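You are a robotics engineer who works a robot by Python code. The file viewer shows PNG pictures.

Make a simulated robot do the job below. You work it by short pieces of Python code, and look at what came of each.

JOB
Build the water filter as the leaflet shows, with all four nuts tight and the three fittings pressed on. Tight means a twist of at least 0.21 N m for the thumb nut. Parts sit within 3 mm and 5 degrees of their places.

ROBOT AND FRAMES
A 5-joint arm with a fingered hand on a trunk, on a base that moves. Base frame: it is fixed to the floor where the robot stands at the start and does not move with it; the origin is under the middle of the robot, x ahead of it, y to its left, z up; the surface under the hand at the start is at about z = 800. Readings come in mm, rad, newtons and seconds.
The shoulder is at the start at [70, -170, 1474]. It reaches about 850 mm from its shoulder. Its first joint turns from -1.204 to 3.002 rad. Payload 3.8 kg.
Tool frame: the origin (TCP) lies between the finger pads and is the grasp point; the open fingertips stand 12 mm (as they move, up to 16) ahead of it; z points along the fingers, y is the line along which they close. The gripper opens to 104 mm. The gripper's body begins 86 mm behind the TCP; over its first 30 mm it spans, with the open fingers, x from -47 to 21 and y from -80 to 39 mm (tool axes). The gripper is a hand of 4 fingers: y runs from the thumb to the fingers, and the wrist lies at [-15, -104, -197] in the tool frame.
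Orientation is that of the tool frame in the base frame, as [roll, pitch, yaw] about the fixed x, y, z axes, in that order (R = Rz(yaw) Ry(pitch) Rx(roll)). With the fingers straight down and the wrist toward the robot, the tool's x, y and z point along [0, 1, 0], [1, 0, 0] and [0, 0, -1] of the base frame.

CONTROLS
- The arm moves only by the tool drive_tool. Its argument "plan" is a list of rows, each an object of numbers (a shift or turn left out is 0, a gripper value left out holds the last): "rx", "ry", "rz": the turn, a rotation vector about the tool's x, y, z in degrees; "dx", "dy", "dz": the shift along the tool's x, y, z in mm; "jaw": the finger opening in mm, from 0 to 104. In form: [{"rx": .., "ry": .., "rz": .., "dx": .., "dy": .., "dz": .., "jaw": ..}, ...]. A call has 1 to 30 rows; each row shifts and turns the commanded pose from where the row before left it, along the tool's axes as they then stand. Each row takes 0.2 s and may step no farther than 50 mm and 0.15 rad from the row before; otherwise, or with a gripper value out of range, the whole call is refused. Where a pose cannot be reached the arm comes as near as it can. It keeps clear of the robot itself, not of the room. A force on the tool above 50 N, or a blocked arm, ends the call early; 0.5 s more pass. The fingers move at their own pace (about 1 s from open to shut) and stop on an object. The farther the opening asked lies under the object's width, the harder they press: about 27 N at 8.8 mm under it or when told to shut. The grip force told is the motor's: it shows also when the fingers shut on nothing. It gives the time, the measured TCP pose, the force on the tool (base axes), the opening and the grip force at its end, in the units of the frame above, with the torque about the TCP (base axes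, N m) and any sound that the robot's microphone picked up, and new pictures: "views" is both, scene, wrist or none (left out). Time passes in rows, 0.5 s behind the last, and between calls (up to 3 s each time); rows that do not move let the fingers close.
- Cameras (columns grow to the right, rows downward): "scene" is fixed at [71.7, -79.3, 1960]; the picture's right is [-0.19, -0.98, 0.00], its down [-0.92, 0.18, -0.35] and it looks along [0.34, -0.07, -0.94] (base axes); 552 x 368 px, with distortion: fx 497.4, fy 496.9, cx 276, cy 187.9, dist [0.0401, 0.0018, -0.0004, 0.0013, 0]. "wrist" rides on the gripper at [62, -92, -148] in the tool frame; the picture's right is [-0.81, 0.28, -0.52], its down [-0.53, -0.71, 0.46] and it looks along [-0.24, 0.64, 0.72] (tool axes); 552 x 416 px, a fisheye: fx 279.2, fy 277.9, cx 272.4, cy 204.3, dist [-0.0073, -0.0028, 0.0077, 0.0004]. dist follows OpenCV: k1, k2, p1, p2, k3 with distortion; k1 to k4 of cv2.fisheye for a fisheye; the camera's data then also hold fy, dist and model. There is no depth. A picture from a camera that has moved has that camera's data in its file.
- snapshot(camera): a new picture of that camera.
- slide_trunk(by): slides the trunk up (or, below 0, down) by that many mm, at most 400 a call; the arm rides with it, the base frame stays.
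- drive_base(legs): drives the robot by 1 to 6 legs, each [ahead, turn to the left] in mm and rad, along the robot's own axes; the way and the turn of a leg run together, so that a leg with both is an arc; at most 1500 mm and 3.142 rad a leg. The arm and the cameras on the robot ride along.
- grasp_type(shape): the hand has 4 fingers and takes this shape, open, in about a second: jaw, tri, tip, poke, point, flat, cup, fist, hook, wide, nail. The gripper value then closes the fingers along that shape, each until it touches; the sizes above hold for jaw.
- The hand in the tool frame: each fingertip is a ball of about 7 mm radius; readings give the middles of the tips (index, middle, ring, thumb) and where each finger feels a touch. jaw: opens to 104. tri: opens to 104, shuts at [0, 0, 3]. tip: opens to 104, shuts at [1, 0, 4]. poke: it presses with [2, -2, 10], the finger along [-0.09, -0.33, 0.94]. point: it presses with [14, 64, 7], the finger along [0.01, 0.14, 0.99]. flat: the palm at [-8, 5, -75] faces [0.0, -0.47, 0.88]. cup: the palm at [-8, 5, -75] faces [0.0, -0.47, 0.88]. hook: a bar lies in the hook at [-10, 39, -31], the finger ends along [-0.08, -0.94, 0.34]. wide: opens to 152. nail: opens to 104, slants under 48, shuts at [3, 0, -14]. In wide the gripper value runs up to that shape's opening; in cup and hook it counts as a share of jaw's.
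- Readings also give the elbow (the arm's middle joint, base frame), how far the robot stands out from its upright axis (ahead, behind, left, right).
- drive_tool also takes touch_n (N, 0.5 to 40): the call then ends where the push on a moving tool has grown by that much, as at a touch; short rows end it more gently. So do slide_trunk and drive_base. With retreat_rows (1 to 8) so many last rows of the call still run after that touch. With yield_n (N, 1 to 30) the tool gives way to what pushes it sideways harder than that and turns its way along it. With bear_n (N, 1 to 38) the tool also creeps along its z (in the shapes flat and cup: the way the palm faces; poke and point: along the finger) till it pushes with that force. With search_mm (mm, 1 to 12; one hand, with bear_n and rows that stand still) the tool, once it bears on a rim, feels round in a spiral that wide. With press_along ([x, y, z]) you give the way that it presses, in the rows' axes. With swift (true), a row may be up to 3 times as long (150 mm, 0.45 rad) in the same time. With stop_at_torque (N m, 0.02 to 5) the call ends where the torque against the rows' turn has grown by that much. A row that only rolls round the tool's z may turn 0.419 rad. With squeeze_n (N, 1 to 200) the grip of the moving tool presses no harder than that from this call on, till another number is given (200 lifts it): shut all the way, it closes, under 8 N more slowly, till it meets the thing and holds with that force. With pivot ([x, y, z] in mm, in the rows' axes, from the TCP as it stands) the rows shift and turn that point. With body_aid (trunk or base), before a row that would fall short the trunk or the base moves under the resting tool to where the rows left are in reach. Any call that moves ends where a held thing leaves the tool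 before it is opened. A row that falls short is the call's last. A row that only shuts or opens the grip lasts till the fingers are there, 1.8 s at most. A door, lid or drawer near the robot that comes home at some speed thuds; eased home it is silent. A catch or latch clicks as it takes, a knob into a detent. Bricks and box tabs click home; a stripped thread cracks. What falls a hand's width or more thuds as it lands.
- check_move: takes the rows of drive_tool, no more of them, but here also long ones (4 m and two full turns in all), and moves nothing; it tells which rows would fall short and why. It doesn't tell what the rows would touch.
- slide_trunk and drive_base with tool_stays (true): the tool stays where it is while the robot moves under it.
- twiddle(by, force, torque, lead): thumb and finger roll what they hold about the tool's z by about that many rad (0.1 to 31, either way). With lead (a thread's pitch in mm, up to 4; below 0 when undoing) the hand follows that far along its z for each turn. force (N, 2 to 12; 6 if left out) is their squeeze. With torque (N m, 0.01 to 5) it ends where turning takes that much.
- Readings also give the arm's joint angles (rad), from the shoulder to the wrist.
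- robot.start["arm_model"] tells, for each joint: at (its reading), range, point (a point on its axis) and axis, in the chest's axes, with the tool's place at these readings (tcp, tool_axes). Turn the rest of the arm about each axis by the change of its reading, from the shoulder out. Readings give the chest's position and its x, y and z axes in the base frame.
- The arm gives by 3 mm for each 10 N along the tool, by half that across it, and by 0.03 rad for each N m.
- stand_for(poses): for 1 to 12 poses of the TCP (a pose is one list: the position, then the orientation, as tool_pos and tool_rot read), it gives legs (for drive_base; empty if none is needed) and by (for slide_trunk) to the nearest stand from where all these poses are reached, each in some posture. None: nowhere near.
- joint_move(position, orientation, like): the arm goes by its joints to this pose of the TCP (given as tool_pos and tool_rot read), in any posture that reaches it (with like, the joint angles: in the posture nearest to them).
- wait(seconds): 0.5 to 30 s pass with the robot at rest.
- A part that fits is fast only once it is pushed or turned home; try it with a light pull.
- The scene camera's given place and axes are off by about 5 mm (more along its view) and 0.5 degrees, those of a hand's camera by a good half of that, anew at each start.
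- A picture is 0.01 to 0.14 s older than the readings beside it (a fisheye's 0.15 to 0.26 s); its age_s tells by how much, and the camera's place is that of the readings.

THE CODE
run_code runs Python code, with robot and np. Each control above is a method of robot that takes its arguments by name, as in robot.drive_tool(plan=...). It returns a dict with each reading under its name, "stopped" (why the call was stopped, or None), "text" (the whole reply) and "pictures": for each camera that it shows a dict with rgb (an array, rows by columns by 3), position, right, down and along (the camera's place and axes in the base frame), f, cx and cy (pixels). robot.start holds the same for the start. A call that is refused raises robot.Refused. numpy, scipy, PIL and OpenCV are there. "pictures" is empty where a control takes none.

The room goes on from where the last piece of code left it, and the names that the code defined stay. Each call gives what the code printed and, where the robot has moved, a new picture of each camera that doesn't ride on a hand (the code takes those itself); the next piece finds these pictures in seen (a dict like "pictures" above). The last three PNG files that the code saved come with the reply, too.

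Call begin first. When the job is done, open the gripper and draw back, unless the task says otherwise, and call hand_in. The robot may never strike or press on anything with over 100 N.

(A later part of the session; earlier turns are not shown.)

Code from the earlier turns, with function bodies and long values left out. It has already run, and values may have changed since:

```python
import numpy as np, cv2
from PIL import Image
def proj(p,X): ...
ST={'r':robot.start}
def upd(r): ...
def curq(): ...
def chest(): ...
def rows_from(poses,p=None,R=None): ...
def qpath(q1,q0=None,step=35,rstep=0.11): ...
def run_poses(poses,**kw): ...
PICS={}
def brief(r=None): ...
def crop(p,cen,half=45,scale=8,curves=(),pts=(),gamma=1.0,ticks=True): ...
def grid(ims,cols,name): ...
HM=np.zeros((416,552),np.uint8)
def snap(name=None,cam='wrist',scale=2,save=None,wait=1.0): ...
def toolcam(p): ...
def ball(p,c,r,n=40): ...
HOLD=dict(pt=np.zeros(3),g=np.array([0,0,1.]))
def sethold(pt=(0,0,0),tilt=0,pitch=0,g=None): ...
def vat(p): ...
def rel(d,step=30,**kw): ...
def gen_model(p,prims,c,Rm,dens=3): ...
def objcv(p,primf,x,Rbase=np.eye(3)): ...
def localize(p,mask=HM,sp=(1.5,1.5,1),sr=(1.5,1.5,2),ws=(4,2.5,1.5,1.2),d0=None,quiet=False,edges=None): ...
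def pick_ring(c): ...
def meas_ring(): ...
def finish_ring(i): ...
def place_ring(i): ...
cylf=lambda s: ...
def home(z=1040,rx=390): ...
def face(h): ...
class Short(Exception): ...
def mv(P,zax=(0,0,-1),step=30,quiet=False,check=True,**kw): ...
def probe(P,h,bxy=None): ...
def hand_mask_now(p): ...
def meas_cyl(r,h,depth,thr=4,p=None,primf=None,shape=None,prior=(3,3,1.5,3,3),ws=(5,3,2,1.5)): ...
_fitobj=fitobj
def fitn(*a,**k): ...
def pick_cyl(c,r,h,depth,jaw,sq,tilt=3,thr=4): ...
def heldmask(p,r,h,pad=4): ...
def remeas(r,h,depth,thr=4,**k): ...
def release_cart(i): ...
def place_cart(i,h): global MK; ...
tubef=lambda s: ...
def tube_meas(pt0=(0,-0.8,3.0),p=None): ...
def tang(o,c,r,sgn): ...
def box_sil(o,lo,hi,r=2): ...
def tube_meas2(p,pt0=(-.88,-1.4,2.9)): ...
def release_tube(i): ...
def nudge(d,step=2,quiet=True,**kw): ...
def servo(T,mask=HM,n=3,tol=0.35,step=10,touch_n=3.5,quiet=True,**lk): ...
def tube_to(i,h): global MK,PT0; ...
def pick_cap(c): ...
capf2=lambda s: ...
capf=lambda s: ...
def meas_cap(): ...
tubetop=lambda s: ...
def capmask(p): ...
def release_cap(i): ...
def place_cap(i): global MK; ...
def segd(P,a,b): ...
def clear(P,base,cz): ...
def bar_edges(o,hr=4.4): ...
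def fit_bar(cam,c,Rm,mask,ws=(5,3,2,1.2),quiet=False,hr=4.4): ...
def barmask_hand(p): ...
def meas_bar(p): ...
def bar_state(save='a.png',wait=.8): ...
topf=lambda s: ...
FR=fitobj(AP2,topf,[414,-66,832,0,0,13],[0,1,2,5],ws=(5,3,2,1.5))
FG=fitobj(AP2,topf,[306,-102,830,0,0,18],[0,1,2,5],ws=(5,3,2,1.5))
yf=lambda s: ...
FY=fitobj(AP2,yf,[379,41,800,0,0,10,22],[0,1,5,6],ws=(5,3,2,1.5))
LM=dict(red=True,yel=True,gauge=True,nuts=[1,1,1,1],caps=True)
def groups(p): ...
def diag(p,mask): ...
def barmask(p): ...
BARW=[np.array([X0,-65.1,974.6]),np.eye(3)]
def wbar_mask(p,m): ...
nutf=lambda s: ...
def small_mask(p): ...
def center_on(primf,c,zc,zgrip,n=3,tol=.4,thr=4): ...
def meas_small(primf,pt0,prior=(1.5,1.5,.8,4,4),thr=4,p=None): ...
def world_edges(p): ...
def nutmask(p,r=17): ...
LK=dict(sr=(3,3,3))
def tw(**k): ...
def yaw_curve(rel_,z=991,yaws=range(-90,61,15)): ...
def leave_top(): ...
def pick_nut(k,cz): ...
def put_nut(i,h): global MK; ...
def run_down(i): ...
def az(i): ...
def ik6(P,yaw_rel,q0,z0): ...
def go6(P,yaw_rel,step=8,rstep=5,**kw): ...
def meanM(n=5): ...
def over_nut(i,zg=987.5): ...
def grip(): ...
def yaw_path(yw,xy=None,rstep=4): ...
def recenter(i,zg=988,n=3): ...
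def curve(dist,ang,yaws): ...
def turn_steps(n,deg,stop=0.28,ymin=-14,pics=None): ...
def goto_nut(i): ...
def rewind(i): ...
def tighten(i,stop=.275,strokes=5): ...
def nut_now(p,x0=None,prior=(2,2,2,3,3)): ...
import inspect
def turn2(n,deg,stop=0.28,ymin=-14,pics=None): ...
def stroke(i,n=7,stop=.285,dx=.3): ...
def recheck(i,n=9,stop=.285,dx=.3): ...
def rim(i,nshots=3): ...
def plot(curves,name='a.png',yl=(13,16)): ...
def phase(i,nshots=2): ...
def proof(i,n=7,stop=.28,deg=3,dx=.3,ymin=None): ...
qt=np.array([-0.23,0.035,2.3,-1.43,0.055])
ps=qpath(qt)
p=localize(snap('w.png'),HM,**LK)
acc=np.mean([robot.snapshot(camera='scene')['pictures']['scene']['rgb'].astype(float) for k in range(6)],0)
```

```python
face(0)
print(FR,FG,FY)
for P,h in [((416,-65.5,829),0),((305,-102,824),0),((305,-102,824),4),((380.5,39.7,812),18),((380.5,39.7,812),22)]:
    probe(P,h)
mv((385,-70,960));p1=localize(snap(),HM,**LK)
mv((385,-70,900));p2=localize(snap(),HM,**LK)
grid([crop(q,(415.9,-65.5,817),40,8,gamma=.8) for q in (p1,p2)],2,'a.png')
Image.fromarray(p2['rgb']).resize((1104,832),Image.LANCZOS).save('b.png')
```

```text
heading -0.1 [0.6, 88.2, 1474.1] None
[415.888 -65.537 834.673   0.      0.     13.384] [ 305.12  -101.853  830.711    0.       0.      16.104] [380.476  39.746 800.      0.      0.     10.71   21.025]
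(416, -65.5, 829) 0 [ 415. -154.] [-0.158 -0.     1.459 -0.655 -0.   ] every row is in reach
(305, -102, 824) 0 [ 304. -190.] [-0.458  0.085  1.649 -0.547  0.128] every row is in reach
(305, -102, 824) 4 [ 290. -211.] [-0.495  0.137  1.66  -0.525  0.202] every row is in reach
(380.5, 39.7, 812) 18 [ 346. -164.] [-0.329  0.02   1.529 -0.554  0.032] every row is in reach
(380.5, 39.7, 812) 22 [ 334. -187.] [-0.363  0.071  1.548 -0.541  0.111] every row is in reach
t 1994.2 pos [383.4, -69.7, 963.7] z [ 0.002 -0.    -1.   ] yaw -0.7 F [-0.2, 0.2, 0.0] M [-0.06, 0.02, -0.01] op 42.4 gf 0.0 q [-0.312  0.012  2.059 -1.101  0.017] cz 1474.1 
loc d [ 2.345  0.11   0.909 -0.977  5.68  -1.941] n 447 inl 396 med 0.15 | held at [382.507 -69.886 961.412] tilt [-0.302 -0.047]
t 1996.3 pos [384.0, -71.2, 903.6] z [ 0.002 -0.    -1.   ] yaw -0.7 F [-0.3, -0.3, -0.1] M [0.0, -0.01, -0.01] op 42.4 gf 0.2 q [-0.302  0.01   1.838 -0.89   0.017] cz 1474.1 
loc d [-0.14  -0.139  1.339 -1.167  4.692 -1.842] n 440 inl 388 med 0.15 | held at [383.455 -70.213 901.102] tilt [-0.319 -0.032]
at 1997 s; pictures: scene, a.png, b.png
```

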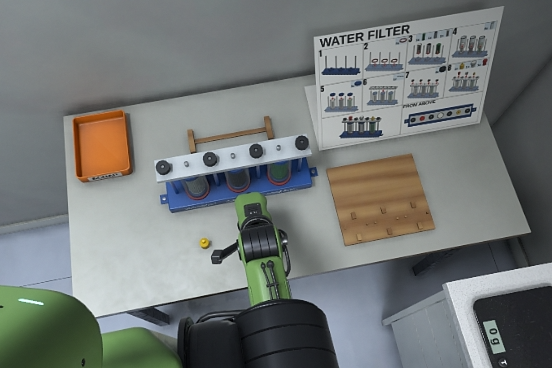

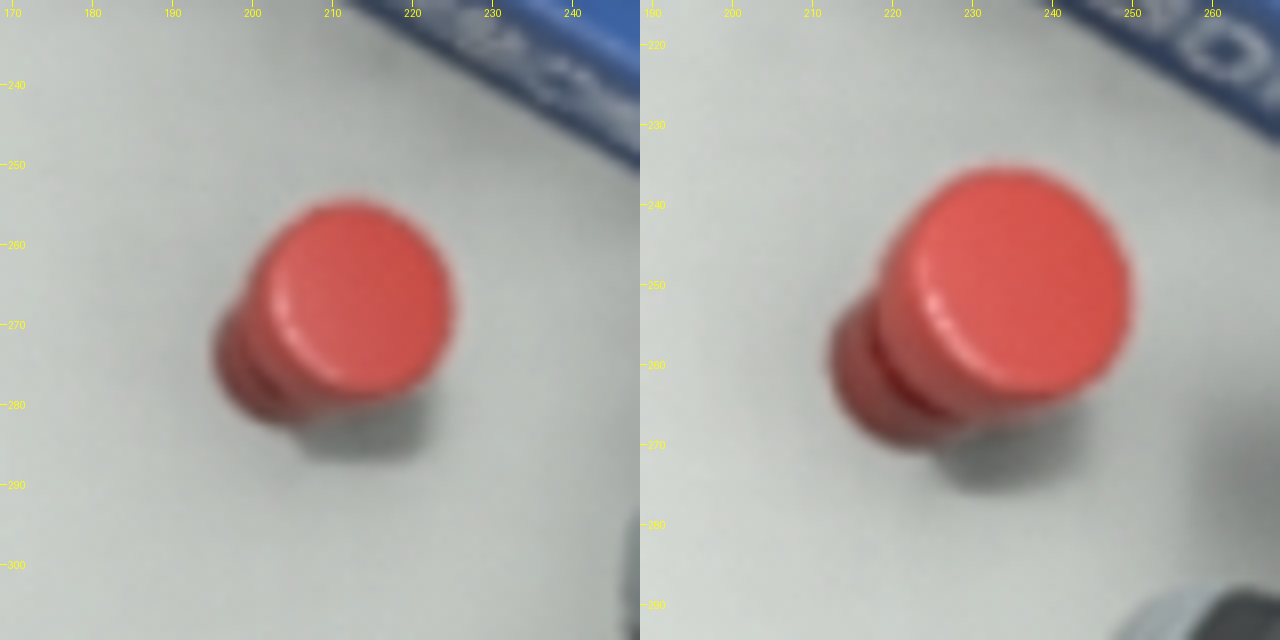

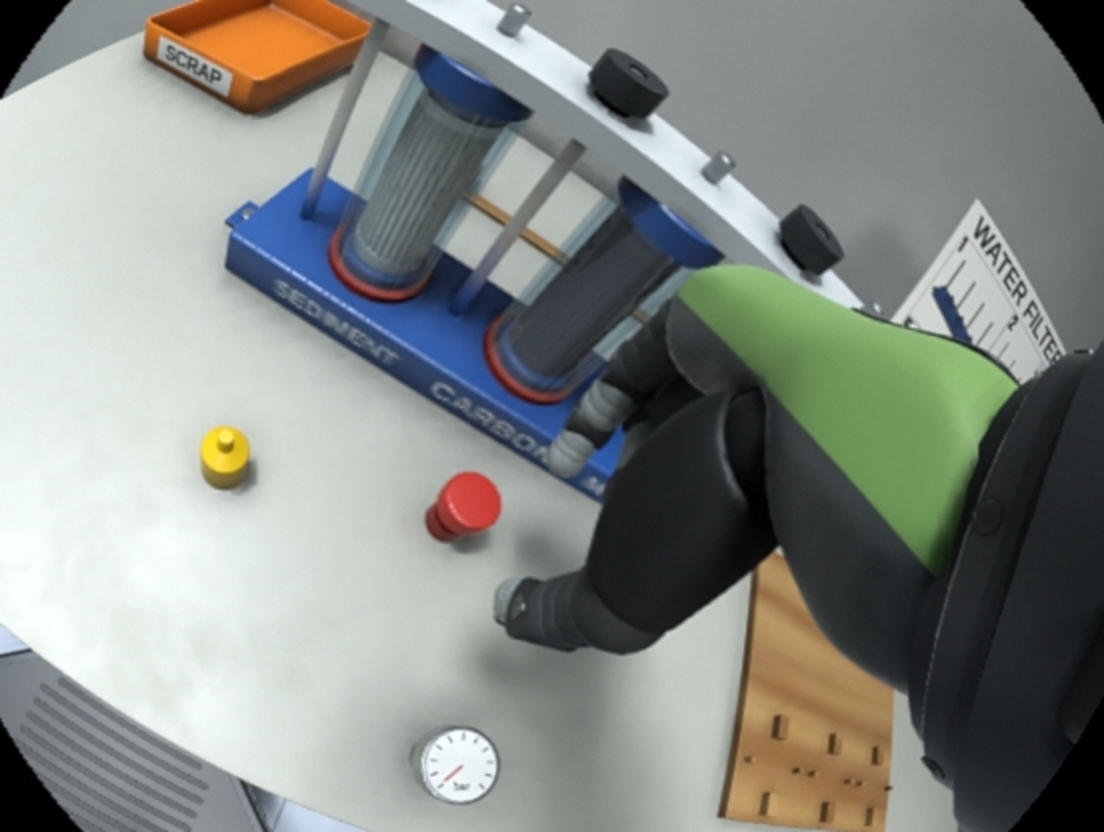

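```python
print(list(PICS.keys()))
best=[]
T=np.array([640,-470,900.])
s=seen['scene']
for k,q in PICS.items():
    if isinstance(q,dict) and 'position' in q and q.get('model')=='fisheye':
        d=np.linalg.norm(np.array(q['position'])-T);best.append((round(d),k))
print(sorted(best)[:8])
ks=[k for d,k in sorted(best)[:4]]
grid([Image.fromarray(PICS[k]['rgb']).resize((828,624),Image.LANCZOS) for k in ks],2,'a.png')
```

```text
['a1', 'a2', 'a3', 'b1', 'b2', 'b3', 'w0', 'c1', 'c2', 'c3', 'd0', 'd1', 'd2', 'd3', 'd4', 'd5', 'd6', 'd7', 'd8', 'd9', 'd10', 'd11', 'd12', 'hs', 'r3a', 'r3b', 'r3c', 'r3d', 'r3e', 'r3f', 'r3g', 'r3h', 'r3i', 'e1', 's40', 'e2', 'e3', 'e4', 'e5', 'e6', 'f1', 'f2', 'g1', 'g2', 'sg', 'g3', 'last', 'k1', 'k2', 'm1', 'm2', 'n1', 'w.png']
[(181, 'last'), (264, 'a3'), (286, 'a2'), (313, 'd2'), (329, 'n1'), (331, 'r3e'), (333, 'r3a'), (333, 'r3b')]
at 1997 s; pictures: a.png
```

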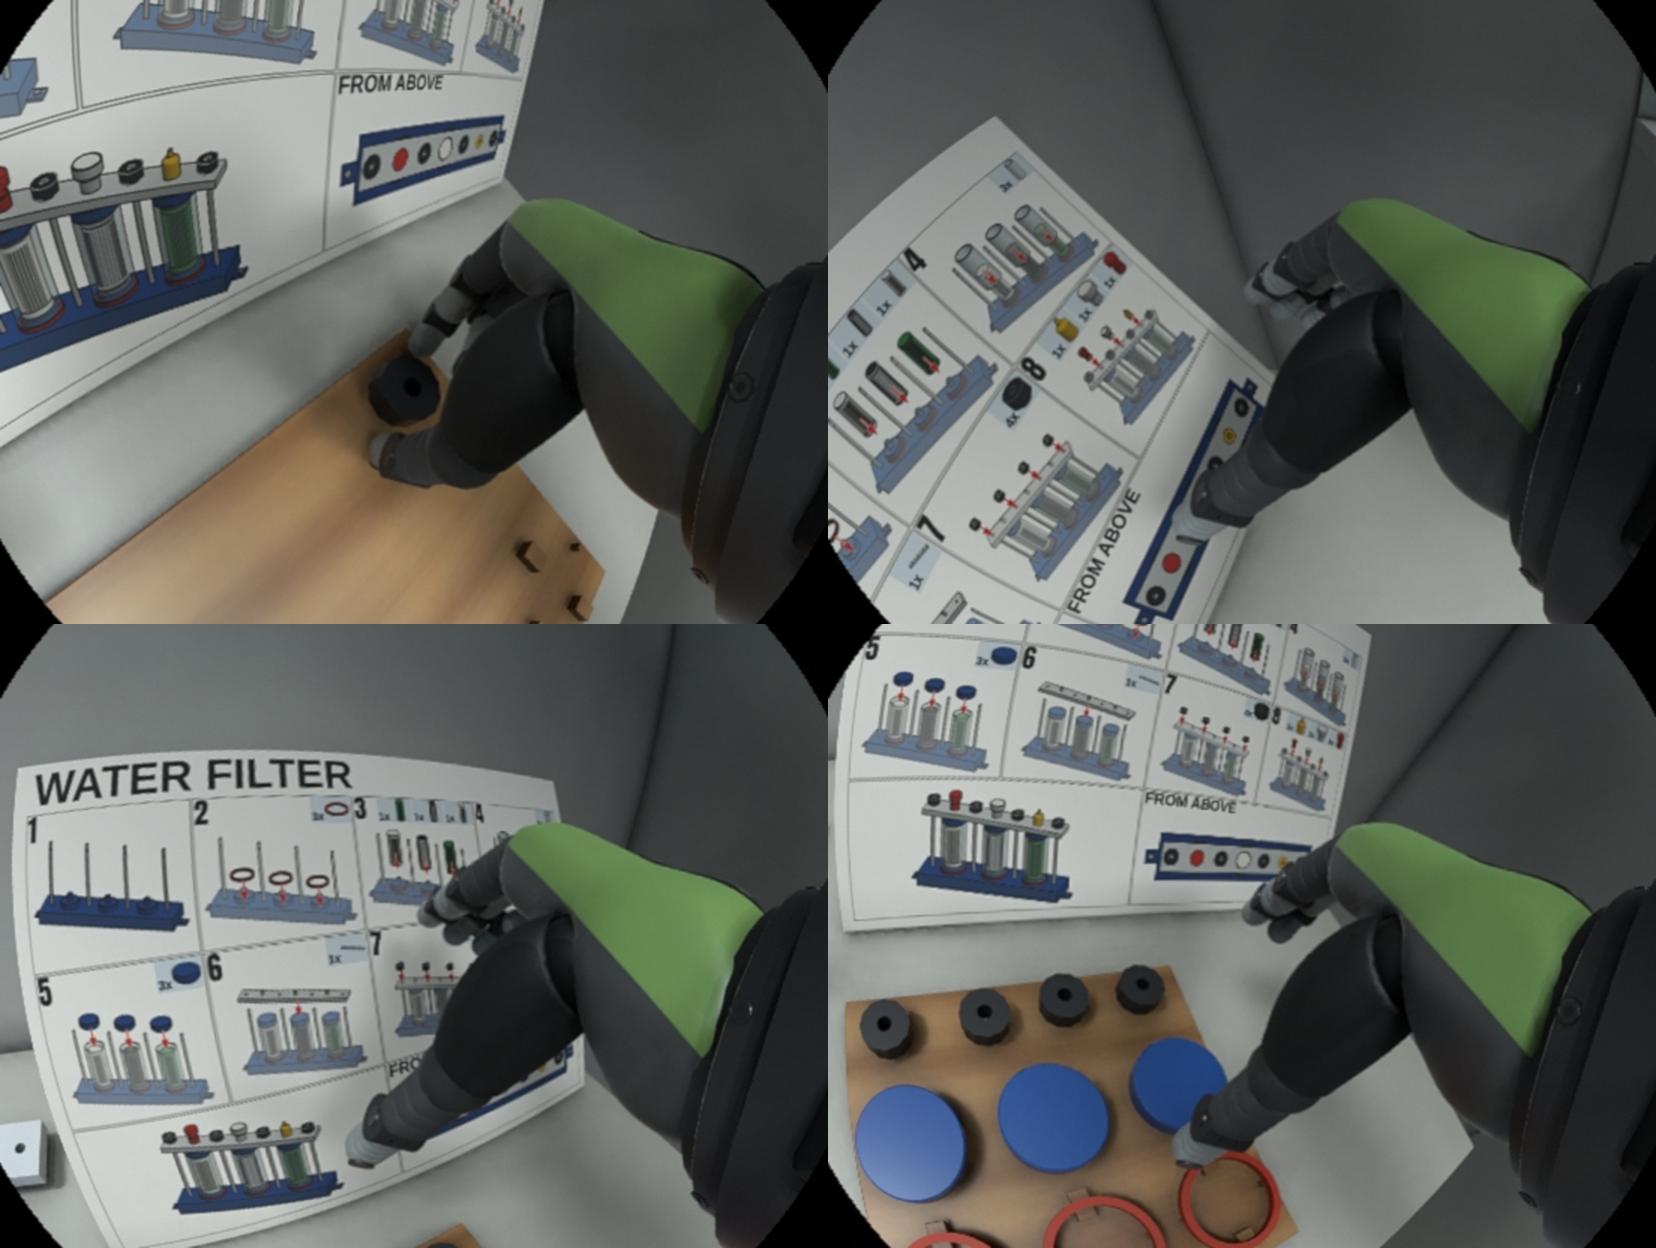

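```python
LM['red']=False
mv((400,-66,870),quiet=True);p3=localize(snap(),HM,**LK)
mv((416,-65.5,858),quiet=True,step=10,touch_n=4);p4=localize(snap(),HM,**LK)
for q in (p1,p2,p3,p4):q['mask']=small_mask(q)
rf=lambda s:[('cyl',s[0],s[1],s[2],'tbs'),('cyl',s[3],0,s[4],'bs')]
x,n,med=fitn([p1,p2,p3,p4],rf,[415.9,-65.5,800,0,0,13.5,24,34.5,10.7,12],[0,1,5,6,7,8],ws=(3,2,1.5,1))
grid([crop(q,(415.9,-65.5,820),36,8,objcv(q,rf,x),gamma=.8) for q in (p1,p2,p3,p4)],2,'a.png')
```

```text
loc d [ 0.329  0.461  1.308  0.021  3.87  -2.845] n 416 inl 340 med 0.15 | held at [399.583 -65.302 870.49 ] tilt [-0.247 -0.051]
loc d [ 0.137  0.752  1.31  -0.939  4.536 -0.894] n 406 inl 337 med 0.17 | held at [415.188 -65.259 858.921] tilt [-0.25  -0.066]
[415.142 -65.462 800.      0.      0.     13.668  23.87   35.083  10.647  12.   ] n 257 med 0.13
at 2002 s; pictures: scene, a.png
```

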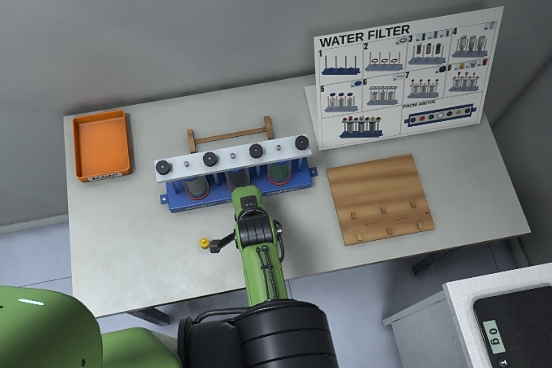

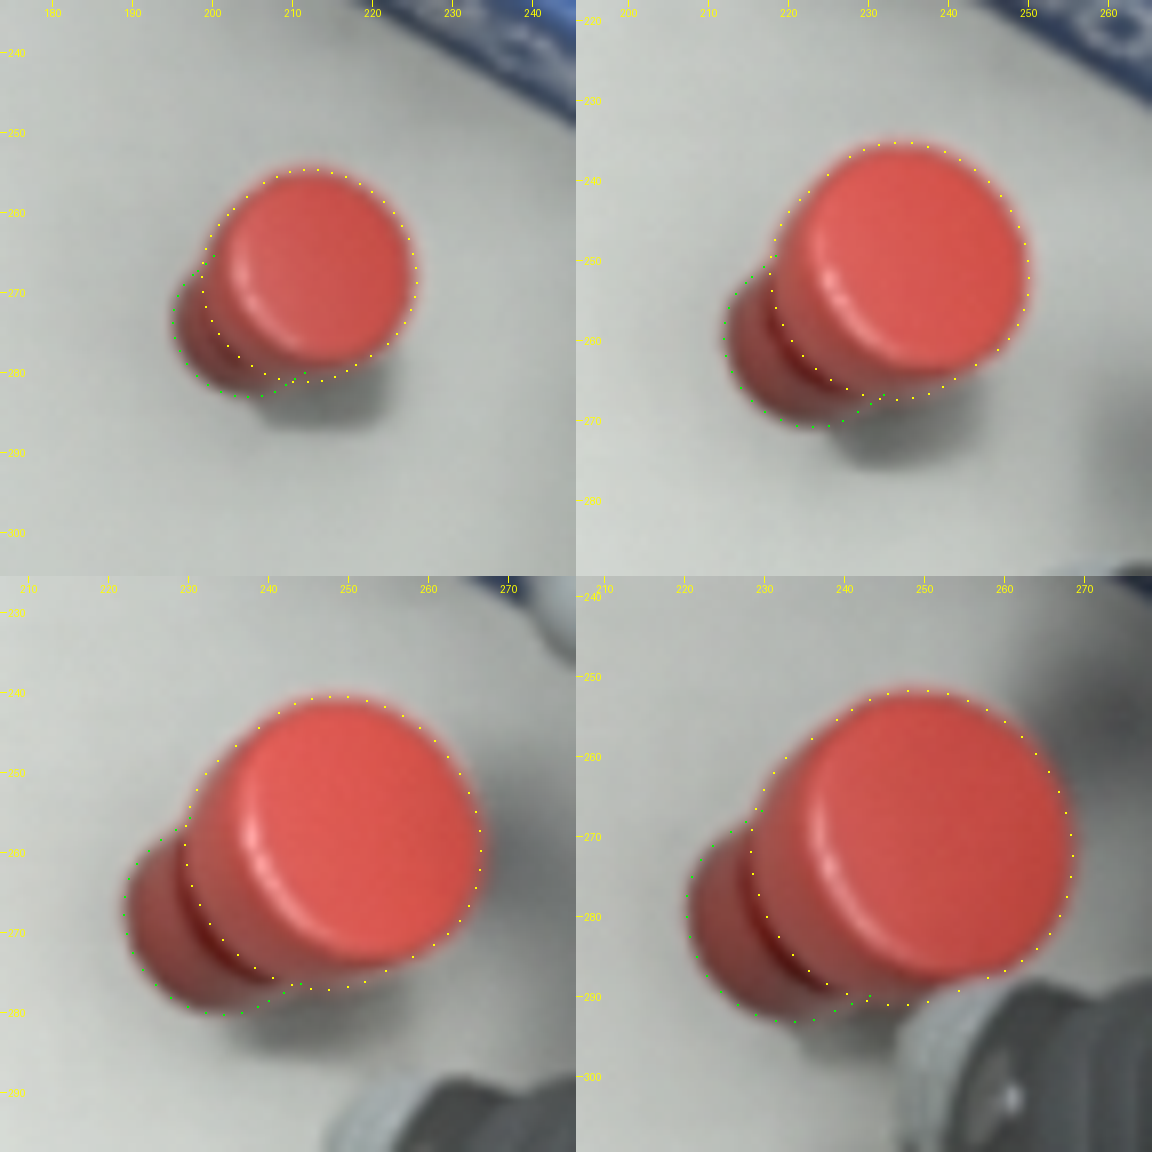

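```python
redf=lambda s:[('cyl',13.67,-5.6,5.6,'tbs'),('cyl',10.65,-29.5,-17.5,'bs')]
c=x[:2].copy();v=vat(p4)
rel([c[0]-v[0],c[1]-v[1],846-v[2]],step=5,quiet=True,touch_n=4)
p=snap();xx,n,med=fitn([p],redf,[c[0],c[1],829.5,0,0,0],[0,1,2],ws=(4,3,2,1.5),mask=small_mask(p),prior=[4,4,1]);v=vat(p);print(xx[:3]-v)
assert n>30 and np.hypot(*(xx[:2]-v[:2]))<3
r=rel([xx[0]-v[0],xx[1]-v[1],xx[2]-v[2]],step=3,touch_n=4,quiet=True);assert not r['stopped']
p,xx=center_on(redf,c,829.5,829.5,n=3,tol=.45)
im1=crop(p,(265,262),45,7,objcv(p,redf,xx),gamma=.7)
upd(robot.drive_tool(plan=[dict(jaw=0)],squeeze_n=12));upd(robot.wait(seconds=.7));brief()
assert 19<ST['r']['opening']<30
p=snap();im2=crop(p,(265,262),45,7,objcv(p,redf,xx),gamma=.7)
rel([0,0,16],step=4,quiet=True);mv((390,-68,900),step=15)
im3=meas_small(redf,(0.5,-.3,3.7));print(HOLD)
grid([im1,im2,im3],3,'a.png')
```

```text
[416.273 -65.889 829.702   0.      0.      0.   ] n 64 med 0.14
[ -0.545   0.655 -15.462]
[414.539 -64.536 829.679   0.      0.      0.   ] n 68 med 0.23
err [-0.195  0.753  0.619]
[415.845 -65.25  828.906   0.      0.      0.   ] n 68 med 0.23
err [-0.313 -0.054  0.095]
t 2009.3 pos [415.1, -65.8, 834.2] z [ 0.001  0.001 -1.   ] yaw 0.0 F [-0.7, -0.6, 0.2] M [0.01, -0.01, 0.03] op 20.5 gf 12.0 q [-0.161 -0.002  1.468 -0.661 -0.002] cz 1474.1 
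   | mean force: [0.06, 0.12, 0.52]
   | touch: [[2.3, 11.3, 3.8], -, -, [1.2, -14.8, 2.5]]
t 2012.7 pos [389.5, -69.7, 905.3] z [-0.004 -0.003 -1.   ] yaw -0.2 F [0.3, -0.1, -0.4] M [0.01, 0.03, 0.02] op 20.4 gf 12.7 q [-0.283  0.007  1.831 -0.906  0.007] cz 1474.2 
   | touch: [[1.8, 12.2, 3.8], -, -, [1.1, -14.0, 3.0]]
[ 1.88  -2.467  4.086  0.309 -0.428  0.   ] n 41 med 0.11
{'pt': array([ 1.88 , -2.467,  4.086]), 'g': array([0.005, 0.007, 1.   ])}
{'pt': array([ 1.88 , -2.467,  4.086]), 'g': array([0.005, 0.007, 1.   ])}
at 2014 s; pictures: scene, a.png
```

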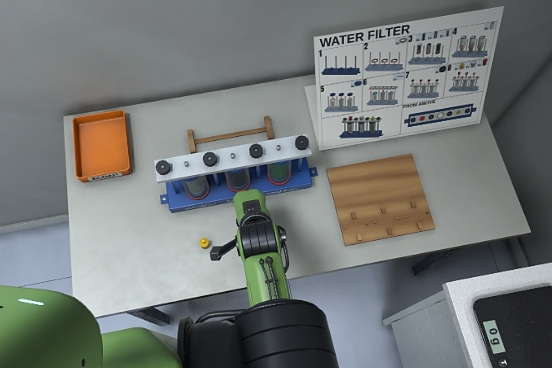

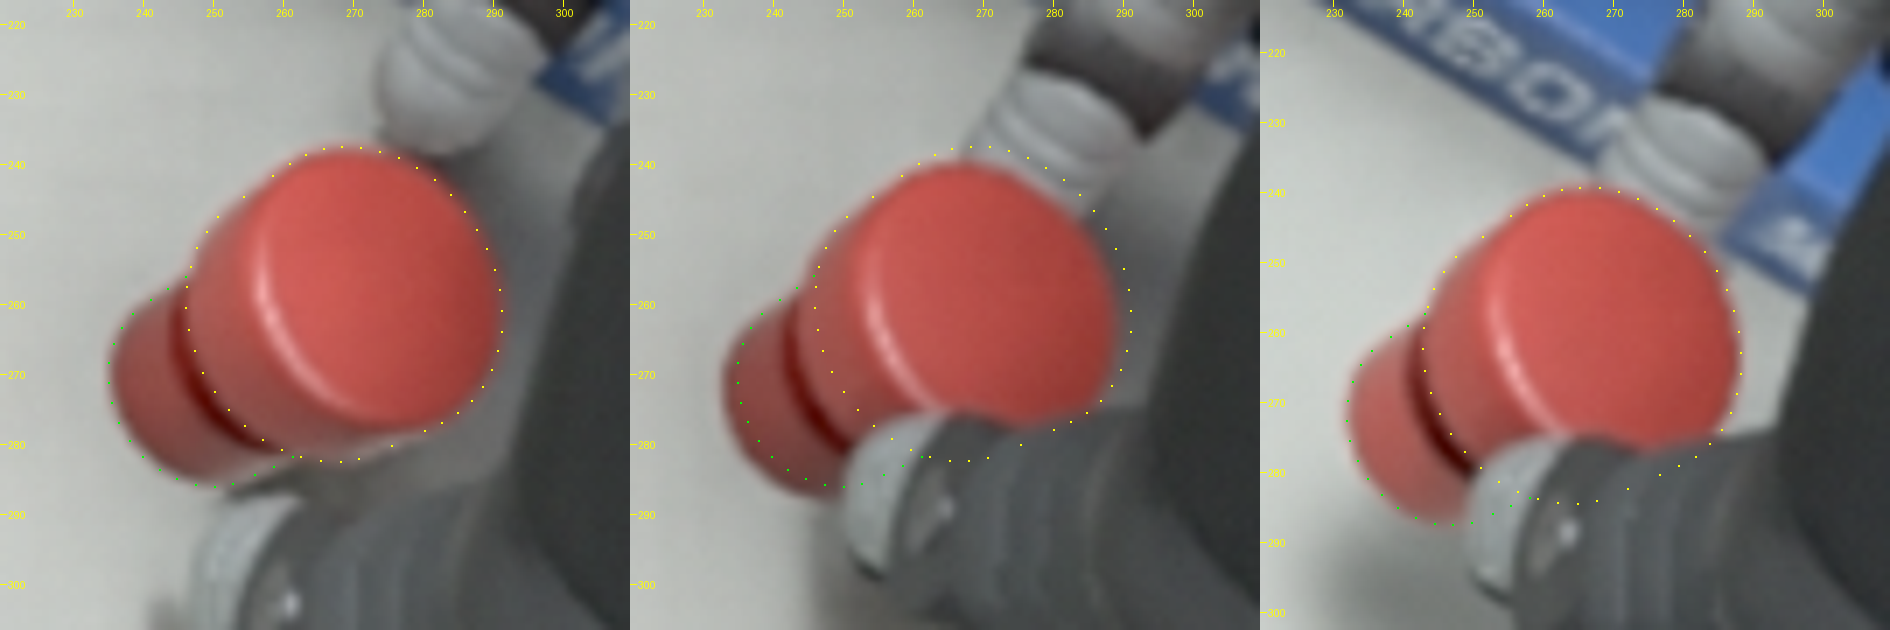

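```python
KN=HOLD['pt'].copy();G0=HOLD['g'].copy()
sethold(KN+29.5*G0,g=G0)
def fmask(p,top,bot,r=16):
    m=hand_mask_now(p);tc=toolcam(p)
    for s in np.linspace(0,1,5):
        cv2.fillPoly(m,[proj(tc,ball(tc,top+(bot-top)*s,r+(13.5-r)*s)).round().astype(np.int32)],1)
    return m
mv(home(1020),quiet=True);face(14)
nipf=lambda s:[('cyl',s[0],0,s[1],'tbs')]
views=[]
for P in [(470,30,1020),(495,33,1022),(513,35,1022)]:
    mv(P,quiet=True);p=snap();MK=fmask(p,KN,HOLD['pt']);p=localize(p,MK,**LK);p['mask']=MK;views.append(p)
xn,n,med=fitn(views,nipf,[513.7,35.8,974.8,0,0,4.2,12.5],[0,1,5,6],ws=(3,2,1.5,1))
for q in views:fitn([q],nipf,xn,[0,1],ws=(2,1.5,1))
grid([crop(q,(513.7,35.8,981),24,12,objcv(q,nipf,xn),gamma=1) for q in views],3,'a.png')
Image.fromarray(views[-1]['rgb']).resize((1104,832),Image.LANCZOS).save('b.png')
```

```text
heading 14.0 [-0.9, 89.0, 1475.4] None
loc d [-1.761  0.939  0.417 -2.293 -0.682  1.303] n 432 inl 365 med 0.16 | held at [ 468.951   29.507 1019.598] tilt [-0.014 -0.12 ]
loc d [-0.6   -0.015  0.095 -2.52  -1.702  0.705] n 459 inl 390 med 0.16 | held at [ 494.022   35.344 1022.255] tilt [ 0.061 -0.08 ]
loc d [-1.108  1.889  0.896 -2.607 -1.38  -0.826] n 445 inl 353 med 0.2 | held at [ 511.43    34.425 1022.565] tilt [-0.001 -0.107]
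[513.154  36.36  974.8     0.      0.      4.038  12.397] n 36 med 0.12
[513.187  36.286 974.8     0.      0.      4.038  12.397] n 18 med 0.1
Traceback (most recent call last):
  File "code131", line 14, in <module>
    for q in views:fitn([q],nipf,xn,[0,1],ws=(2,1.5,1))
                   ~~~~^^^^^^^^^^^^^^^^^^^^^^^^^^^^^^^^
  File "code44", line 11, in fitn
    with contextlib.redirect_stdout(b): x=_fitobj(*a,**k)
                                          ~~~~~~~^^^^^^^^
  File "code27", line 37, in fitobj
    s=least_squares(f,x[free],loss=loss,f_scale=.4);x[free]=s.x
  File "code27", line 31, in f
    return np.concatenate(r)
           ~~~~~~~~~~~~~~^^^
ValueError: need at least one array to concatenate
at 2023 s; pictures: scene
```

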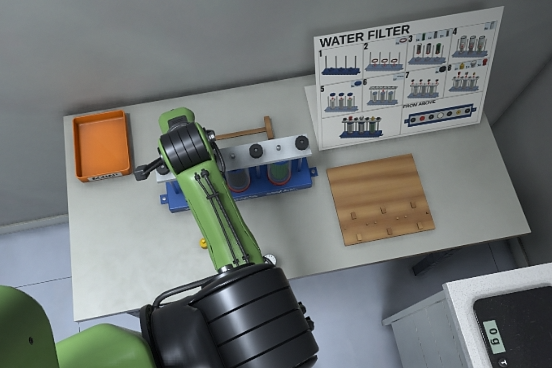

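```python
fitn([views[2]],nipf,xn,[0,1],ws=(2,1.5,1))
grid([crop(q,(513.7,35.8,981),24,12,objcv(q,nipf,xn),gamma=1) for q in views],3,'a.png')
Image.fromarray(views[-1]['rgb']).resize((1104,832),Image.LANCZOS).save('b.png')
print(BARW)
```

```text
[513.107  36.439 974.8     0.      0.      4.038  12.397] n 18 med 0.15
[array([513.5, -64.3, 974.8]), array([[ 1.   , -0.003,  0.   ],
       [ 0.003,  1.   ,  0.   ],
       [ 0.   ,  0.   ,  1.   ]])]
at 2023 s; pictures: a.png, b.png
```

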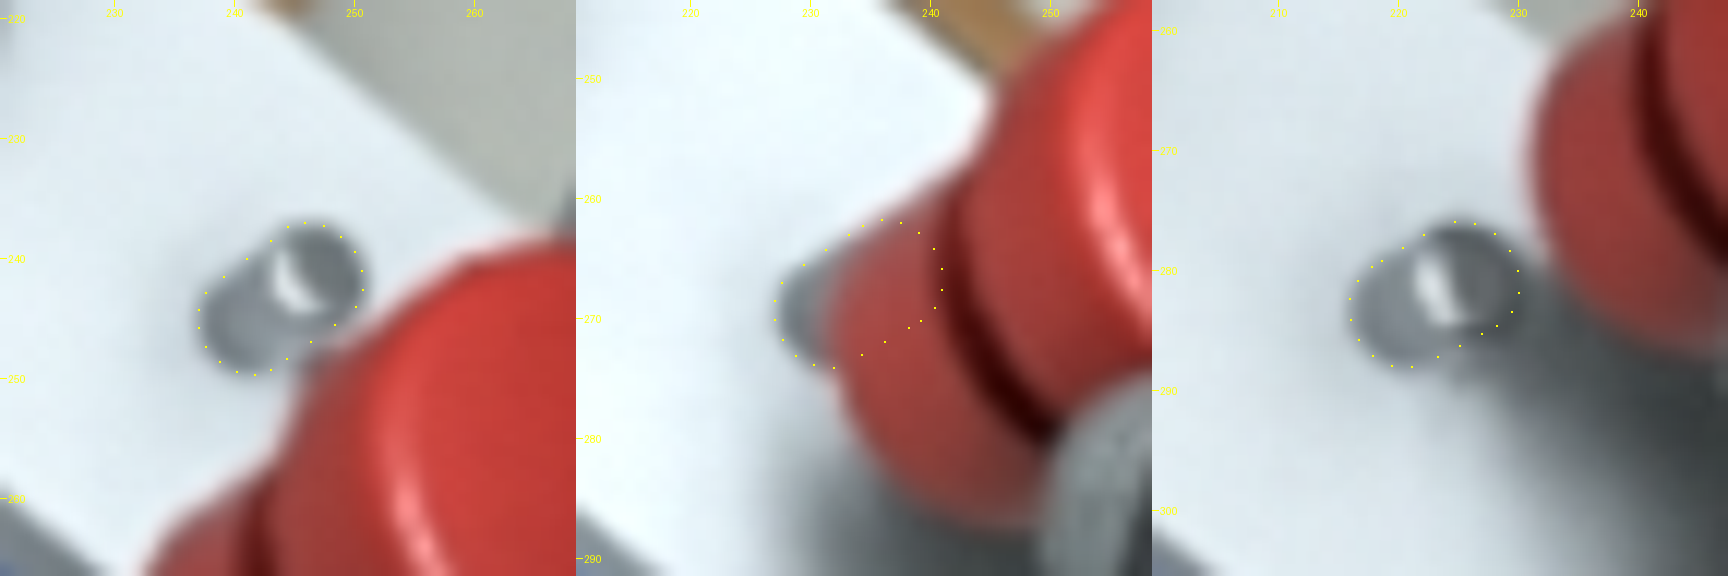

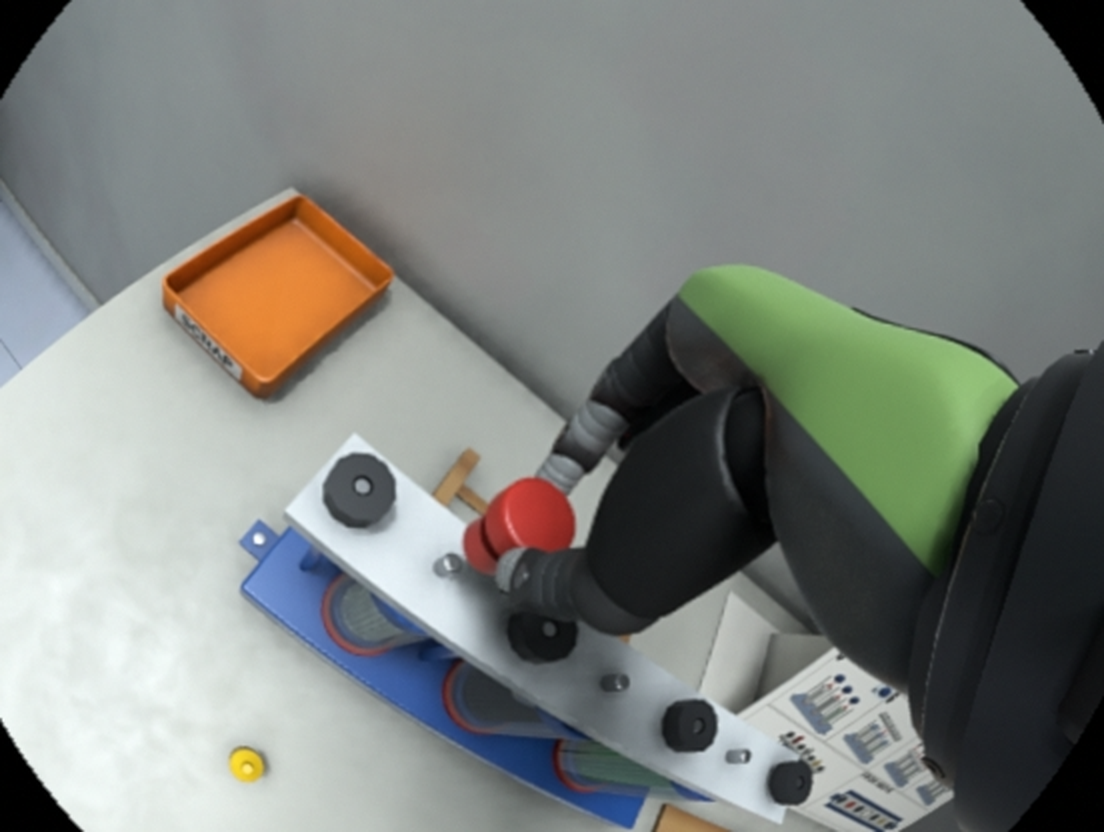

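```python
NIP=[np.array([513.15,36.3]),None,None]
def remeas_fit(primf,L,pt0=None,prior=(1.5,1.5,.7,3,3)):
    global KN,G0
    im=meas_small(primf,KN if pt0 is None else pt0,prior=prior)
    KN=HOLD['pt'].copy();G0=HOLD['g'].copy();sethold(KN+L*G0,g=G0);print('bottom',HOLD['pt']);return im
b0=HOLD['pt'].copy();im=remeas_fit(redf,29.5);print(b0)
p=servo((*NIP[0],1003),MK,n=1,step=4,tol=.45,**LK)
p=servo((*NIP[0],991),MK,n=4,step=3,tol=.35,**LK)
im2=crop(p,(255,265),45,7,objcv(p,nipf,xn),gamma=.8)
r=nudge([0,0,-17],step=.8,touch_n=3,quiet=False)
p=localize(snap(),MK,**LK);print(meanM(5))
grid([im,im2,crop(p,(255,265),45,7,objcv(p,nipf,xn),gamma=.8)],3,'a.png')
```

```text
[ 2.499 -2.047  4.09   0.595  0.711  0.   ] n 41 med 0.13
{'pt': array([ 2.499, -2.047,  4.09 ]), 'g': array([ 0.01 , -0.012,  1.   ])}
bottom [ 2.806 -2.413 33.586]
[ 2.04  -2.247 33.584]
loc d [-1.182  1.935  0.893 -2.812 -1.582 -0.947] n 448 inl 355 med 0.21 | held at [ 511.099   35.131 1022.582] tilt [-1.159 -0.026]
loc d [-0.491  1.773 -0.782 -1.722 -0.697 -0.528] n 450 inl 369 med 0.19 | held at [ 513.434   36.011 1003.004] tilt [-0.029  0.054]
loc d [-0.465  1.819 -0.732 -1.751 -0.558 -0.527] n 451 inl 368 med 0.19 | held at [ 513.435   36.053 1003.041] tilt [-0.037  0.052]
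loc d [-1.948 -0.017 -0.833 -1.289  0.588 -0.879] n 435 inl 369 med 0.2 | held at [513.676  36.696 991.49 ] tilt [ 0.427 -0.097]
loc d [-1.518  0.465 -0.753 -3.271 -0.074  1.982] n 432 inl 346 med 0.2 | held at [513.063  36.287 990.222] tilt [ 0.415 -0.057]
t 2033.8 pos [515.7, 33.4, 1017.8] z [ 0.02  -0.006 -1.   ] yaw 10.6 F [0.0, 0.4, 0.6] M [0.01, 0.01, 0.03] op 20.3 gf 12.0 q [ 0.014  0.056  1.937 -1.288  0.073] cz 1473.7 STOP: stopped in row 13: the force on the tool changed by as much as was asked; the commanded pose now lies on the row's line, as far along as the tool got
   | touch: [[2.0, 11.3, 4.4], -, -, [1.5, -13.9, 3.5]]
   | stopped in row 13: the force on the tool changed by as much as was asked; the commanded pose now lies on the row's line, as far along as the tool got
loc d [-0.948  0.635 -0.46  -2.734  0.216 -0.455] n 439 inl 362 med 0.19 | held at [513.076  35.921 982.919] tilt [ 0.398 -0.097]
(array([ 0.014,  0.022, -0.006]), array([-0.32,  0.58, -0.12]))
at 2037 s; pictures: scene, a.png
```

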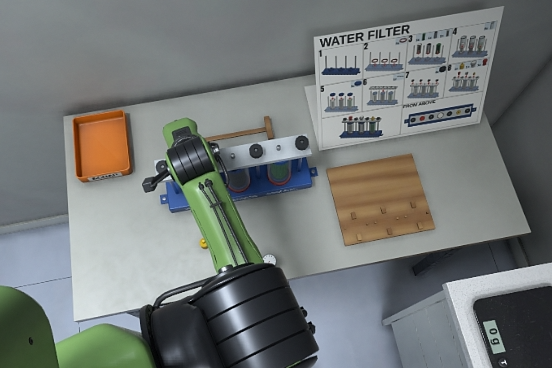

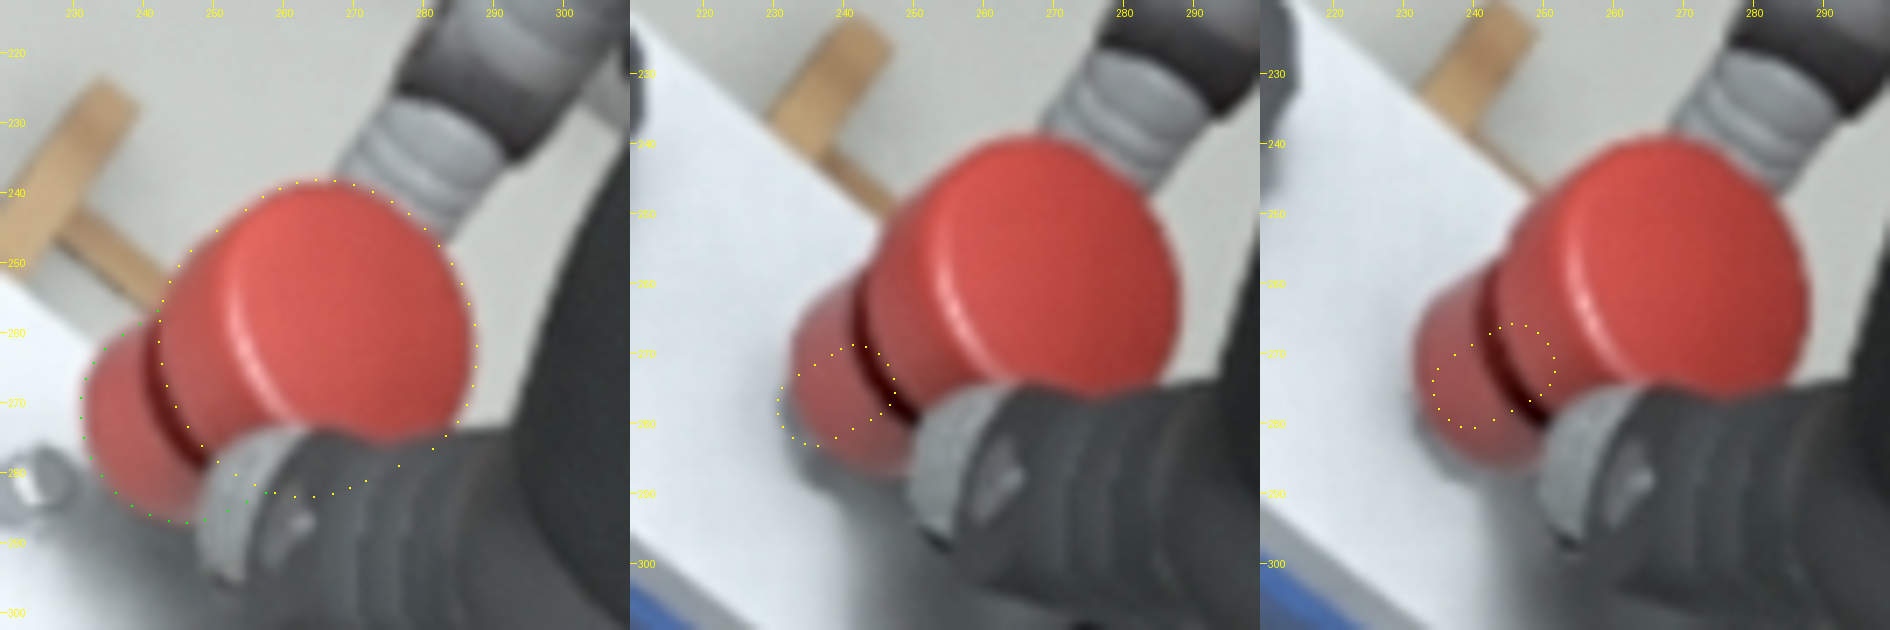

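```python
def sounds(r): return [l for l in r['text'].split('\n') if any(w in l.lower() for w in('sound','click','crack','heard','thud','microphone'))]
def fit_now(p,primf,zc,xy):
    x=_fitobj([p],primf,np.r_[xy,zc,0,0,0],range(5),ws=(4,3,2,1.5,1),mask=small_mask(p),prior=[.4,.4,3,2,2],quiet=True);return x
def push(primf,L,xy,n=10,d=1.2,fmax=25):
    pics=[]
    for k in range(n):
        r=nudge([0,0,-d],step=d/2);s=sounds(r);M,F=meanM(3)
        p=localize(snap(wait=0),MK,quiet=True,**LK);v=vat(p);x=fit_now(p,primf,v[2]+L,xy)
        print('hand-bottom',v.round(1),'part bottom z %.1f'%(x[2]-L),'tilt',x[3:5].round(1),'F',F.round(1),'op',ST['r']['opening'],r['stopped'] or '',s or '')
        pics.append(crop(p,(258,265),38,4,gamma=.8))
        if F[2]>fmax or r['stopped'] or np.hypot(*F[:2])>8:break
    grid(pics,5,'a.png');return F
upd(robot.drive_tool(plan=[dict(jaw=0)],squeeze_n=26));print(meanM(3));brief()
push(redf,29.5,NIP[0],n=10,d=1.2,fmax=20)
```

```text
(array([-0.   ,  0.06 ,  0.003]), array([-0.767, -0.1  ,  1.033]))
t 2039.5 pos [515.6, 33.4, 1017.9] z [ 0.02  -0.006 -1.   ] yaw 10.6 F [-0.6, -0.1, 1.0] M [-0.02, 0.02, 0.02] op 17.9 gf 25.3 q [ 0.014  0.056  1.937 -1.288  0.073] cz 1473.7 
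   | mean force: [-0.48, -0.34, 0.61]
   | touch: [[0.9, 12.4, 3.4], -, -, [1.1, -14.3, 4.1]]
hand-bottom [513.   36.1 983. ] part bottom z 983.0 tilt [ 0.5 -0.4] F [-1.2 -0.7  1.9] op 17.9  
hand-bottom [512.9  36.1 982.6] part bottom z 982.5 tilt [ 0.6 -0.5] F [-0.8 -0.   3.4] op 17.9  
hand-bottom [512.8  36.8 980.9] part bottom z 980.8 tilt [-0.6 -0.7] F [-0.6 -0.3  2.7] op 17.9  
hand-bottom [513.   36.4 980.4] part bottom z 980.6 tilt [ 0.2 -0.6] F [-1.3 -1.   4.3] op 17.9  
hand-bottom [513.   36.4 979.4] part bottom z 980.4 tilt [0.7 0.6] F [-0.7 -0.1  5. ] op 17.4  
hand-bottom [513.   36.5 978.8] part bottom z 979.6 tilt [-0.2  0.5] F [-1.  -1.1  7.2] op 17.5  
hand-bottom [513.2  36.4 978.7] part bottom z 979.7 tilt [-0.2  0.7] F [-2.2 -0.9  7.8] op 17.5  
hand-bottom [512.8  36.3 978.3] part bottom z 978.7 tilt [-1.4  0.1] F [-1.9 -1.4  8.8] op 17.6  
hand-bottom [513.1  36.1 978. ] part bottom z 978.6 tilt [-0.5  0.6] F [-2.3 -1.3  9.1] op 17.6  
hand-bottom [513.2  36.1 975.9] part bottom z 976.9 tilt [0.6 0.3] F [-2.5 -0.8  7.9] op 17.9
at 2061 s; pictures: scene, a.png
```

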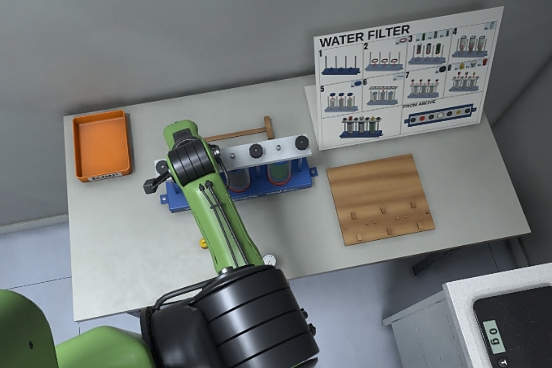

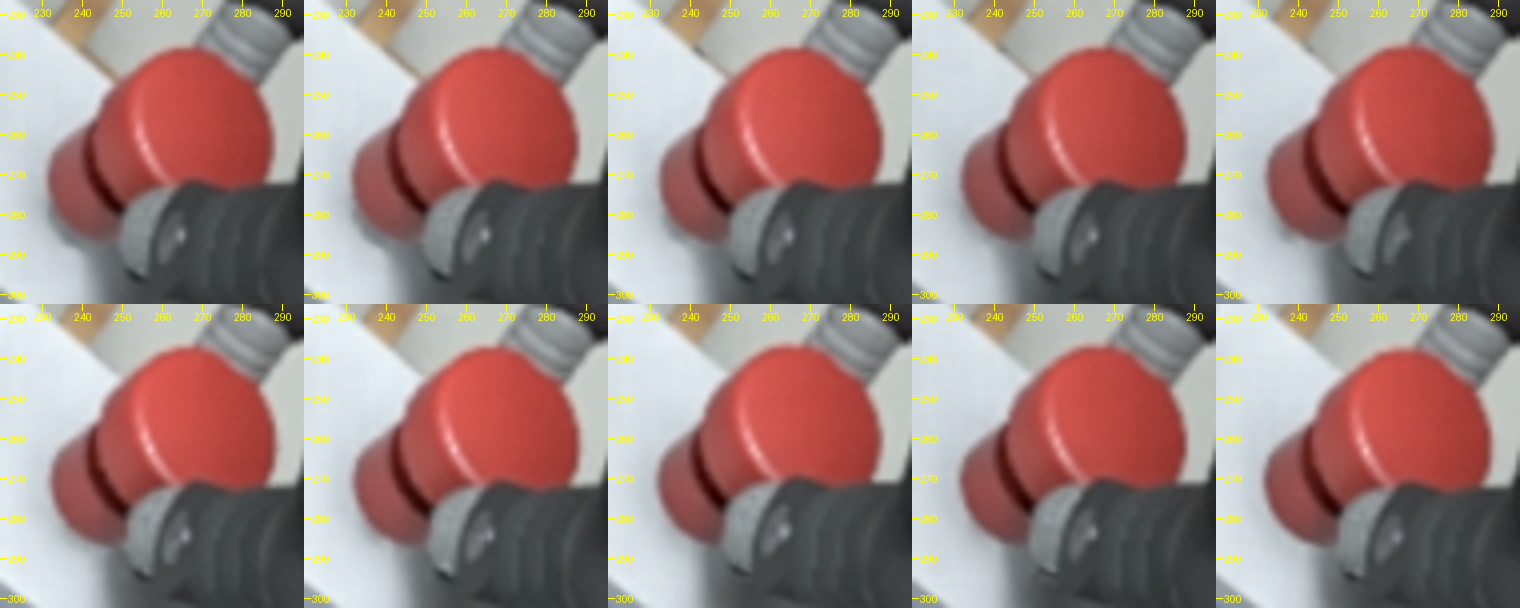

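```python
nudge([-.5,-.1,0])
push(redf,29.5,NIP[0],n=10,d=1.2,fmax=19)
```

```text
hand-bottom [513.3  37.1 974.1] part bottom z 975.2 tilt [ 1.1 -0.1] F [-1.6  0.1  7.5] op 18.1  ['heard: snap']
hand-bottom [513.1  36.7 974. ] part bottom z 974.8 tilt [ 0.4 -0.4] F [-1.2 -0.2  9.1] op 18.1  
hand-bottom [513.2  37.1 973.8] part bottom z 974.5 tilt [-0.2 -0.4] F [-1.4 -1.2  9.8] op 18.1  
hand-bottom [513.2  36.8 973.7] part bottom z 974.6 tilt [-0.2 -0.5] F [-1.6 -0.3 12. ] op 17.9  
hand-bottom [513.4  36.7 973.4] part bottom z 974.5 tilt [-0.2 -0.4] F [-2.8 -1.3 14.1] op 17.9  
hand-bottom [513.3  36.9 973.4] part bottom z 974.6 tilt [-0.2 -0.6] F [-2.9 -2.9 15.7] op 17.9  
hand-bottom [513.3  36.7 973.4] part bottom z 974.6 tilt [-0.2 -0.4] F [-2.2 -1.5 17.2] op 18.0  
hand-bottom [513.3  36.8 973.1] part bottom z 974.5 tilt [ 0.1 -0.7] F [-3.1 -0.8 20.8] op 18.1
at 2078 s; pictures: scene, a.png
```

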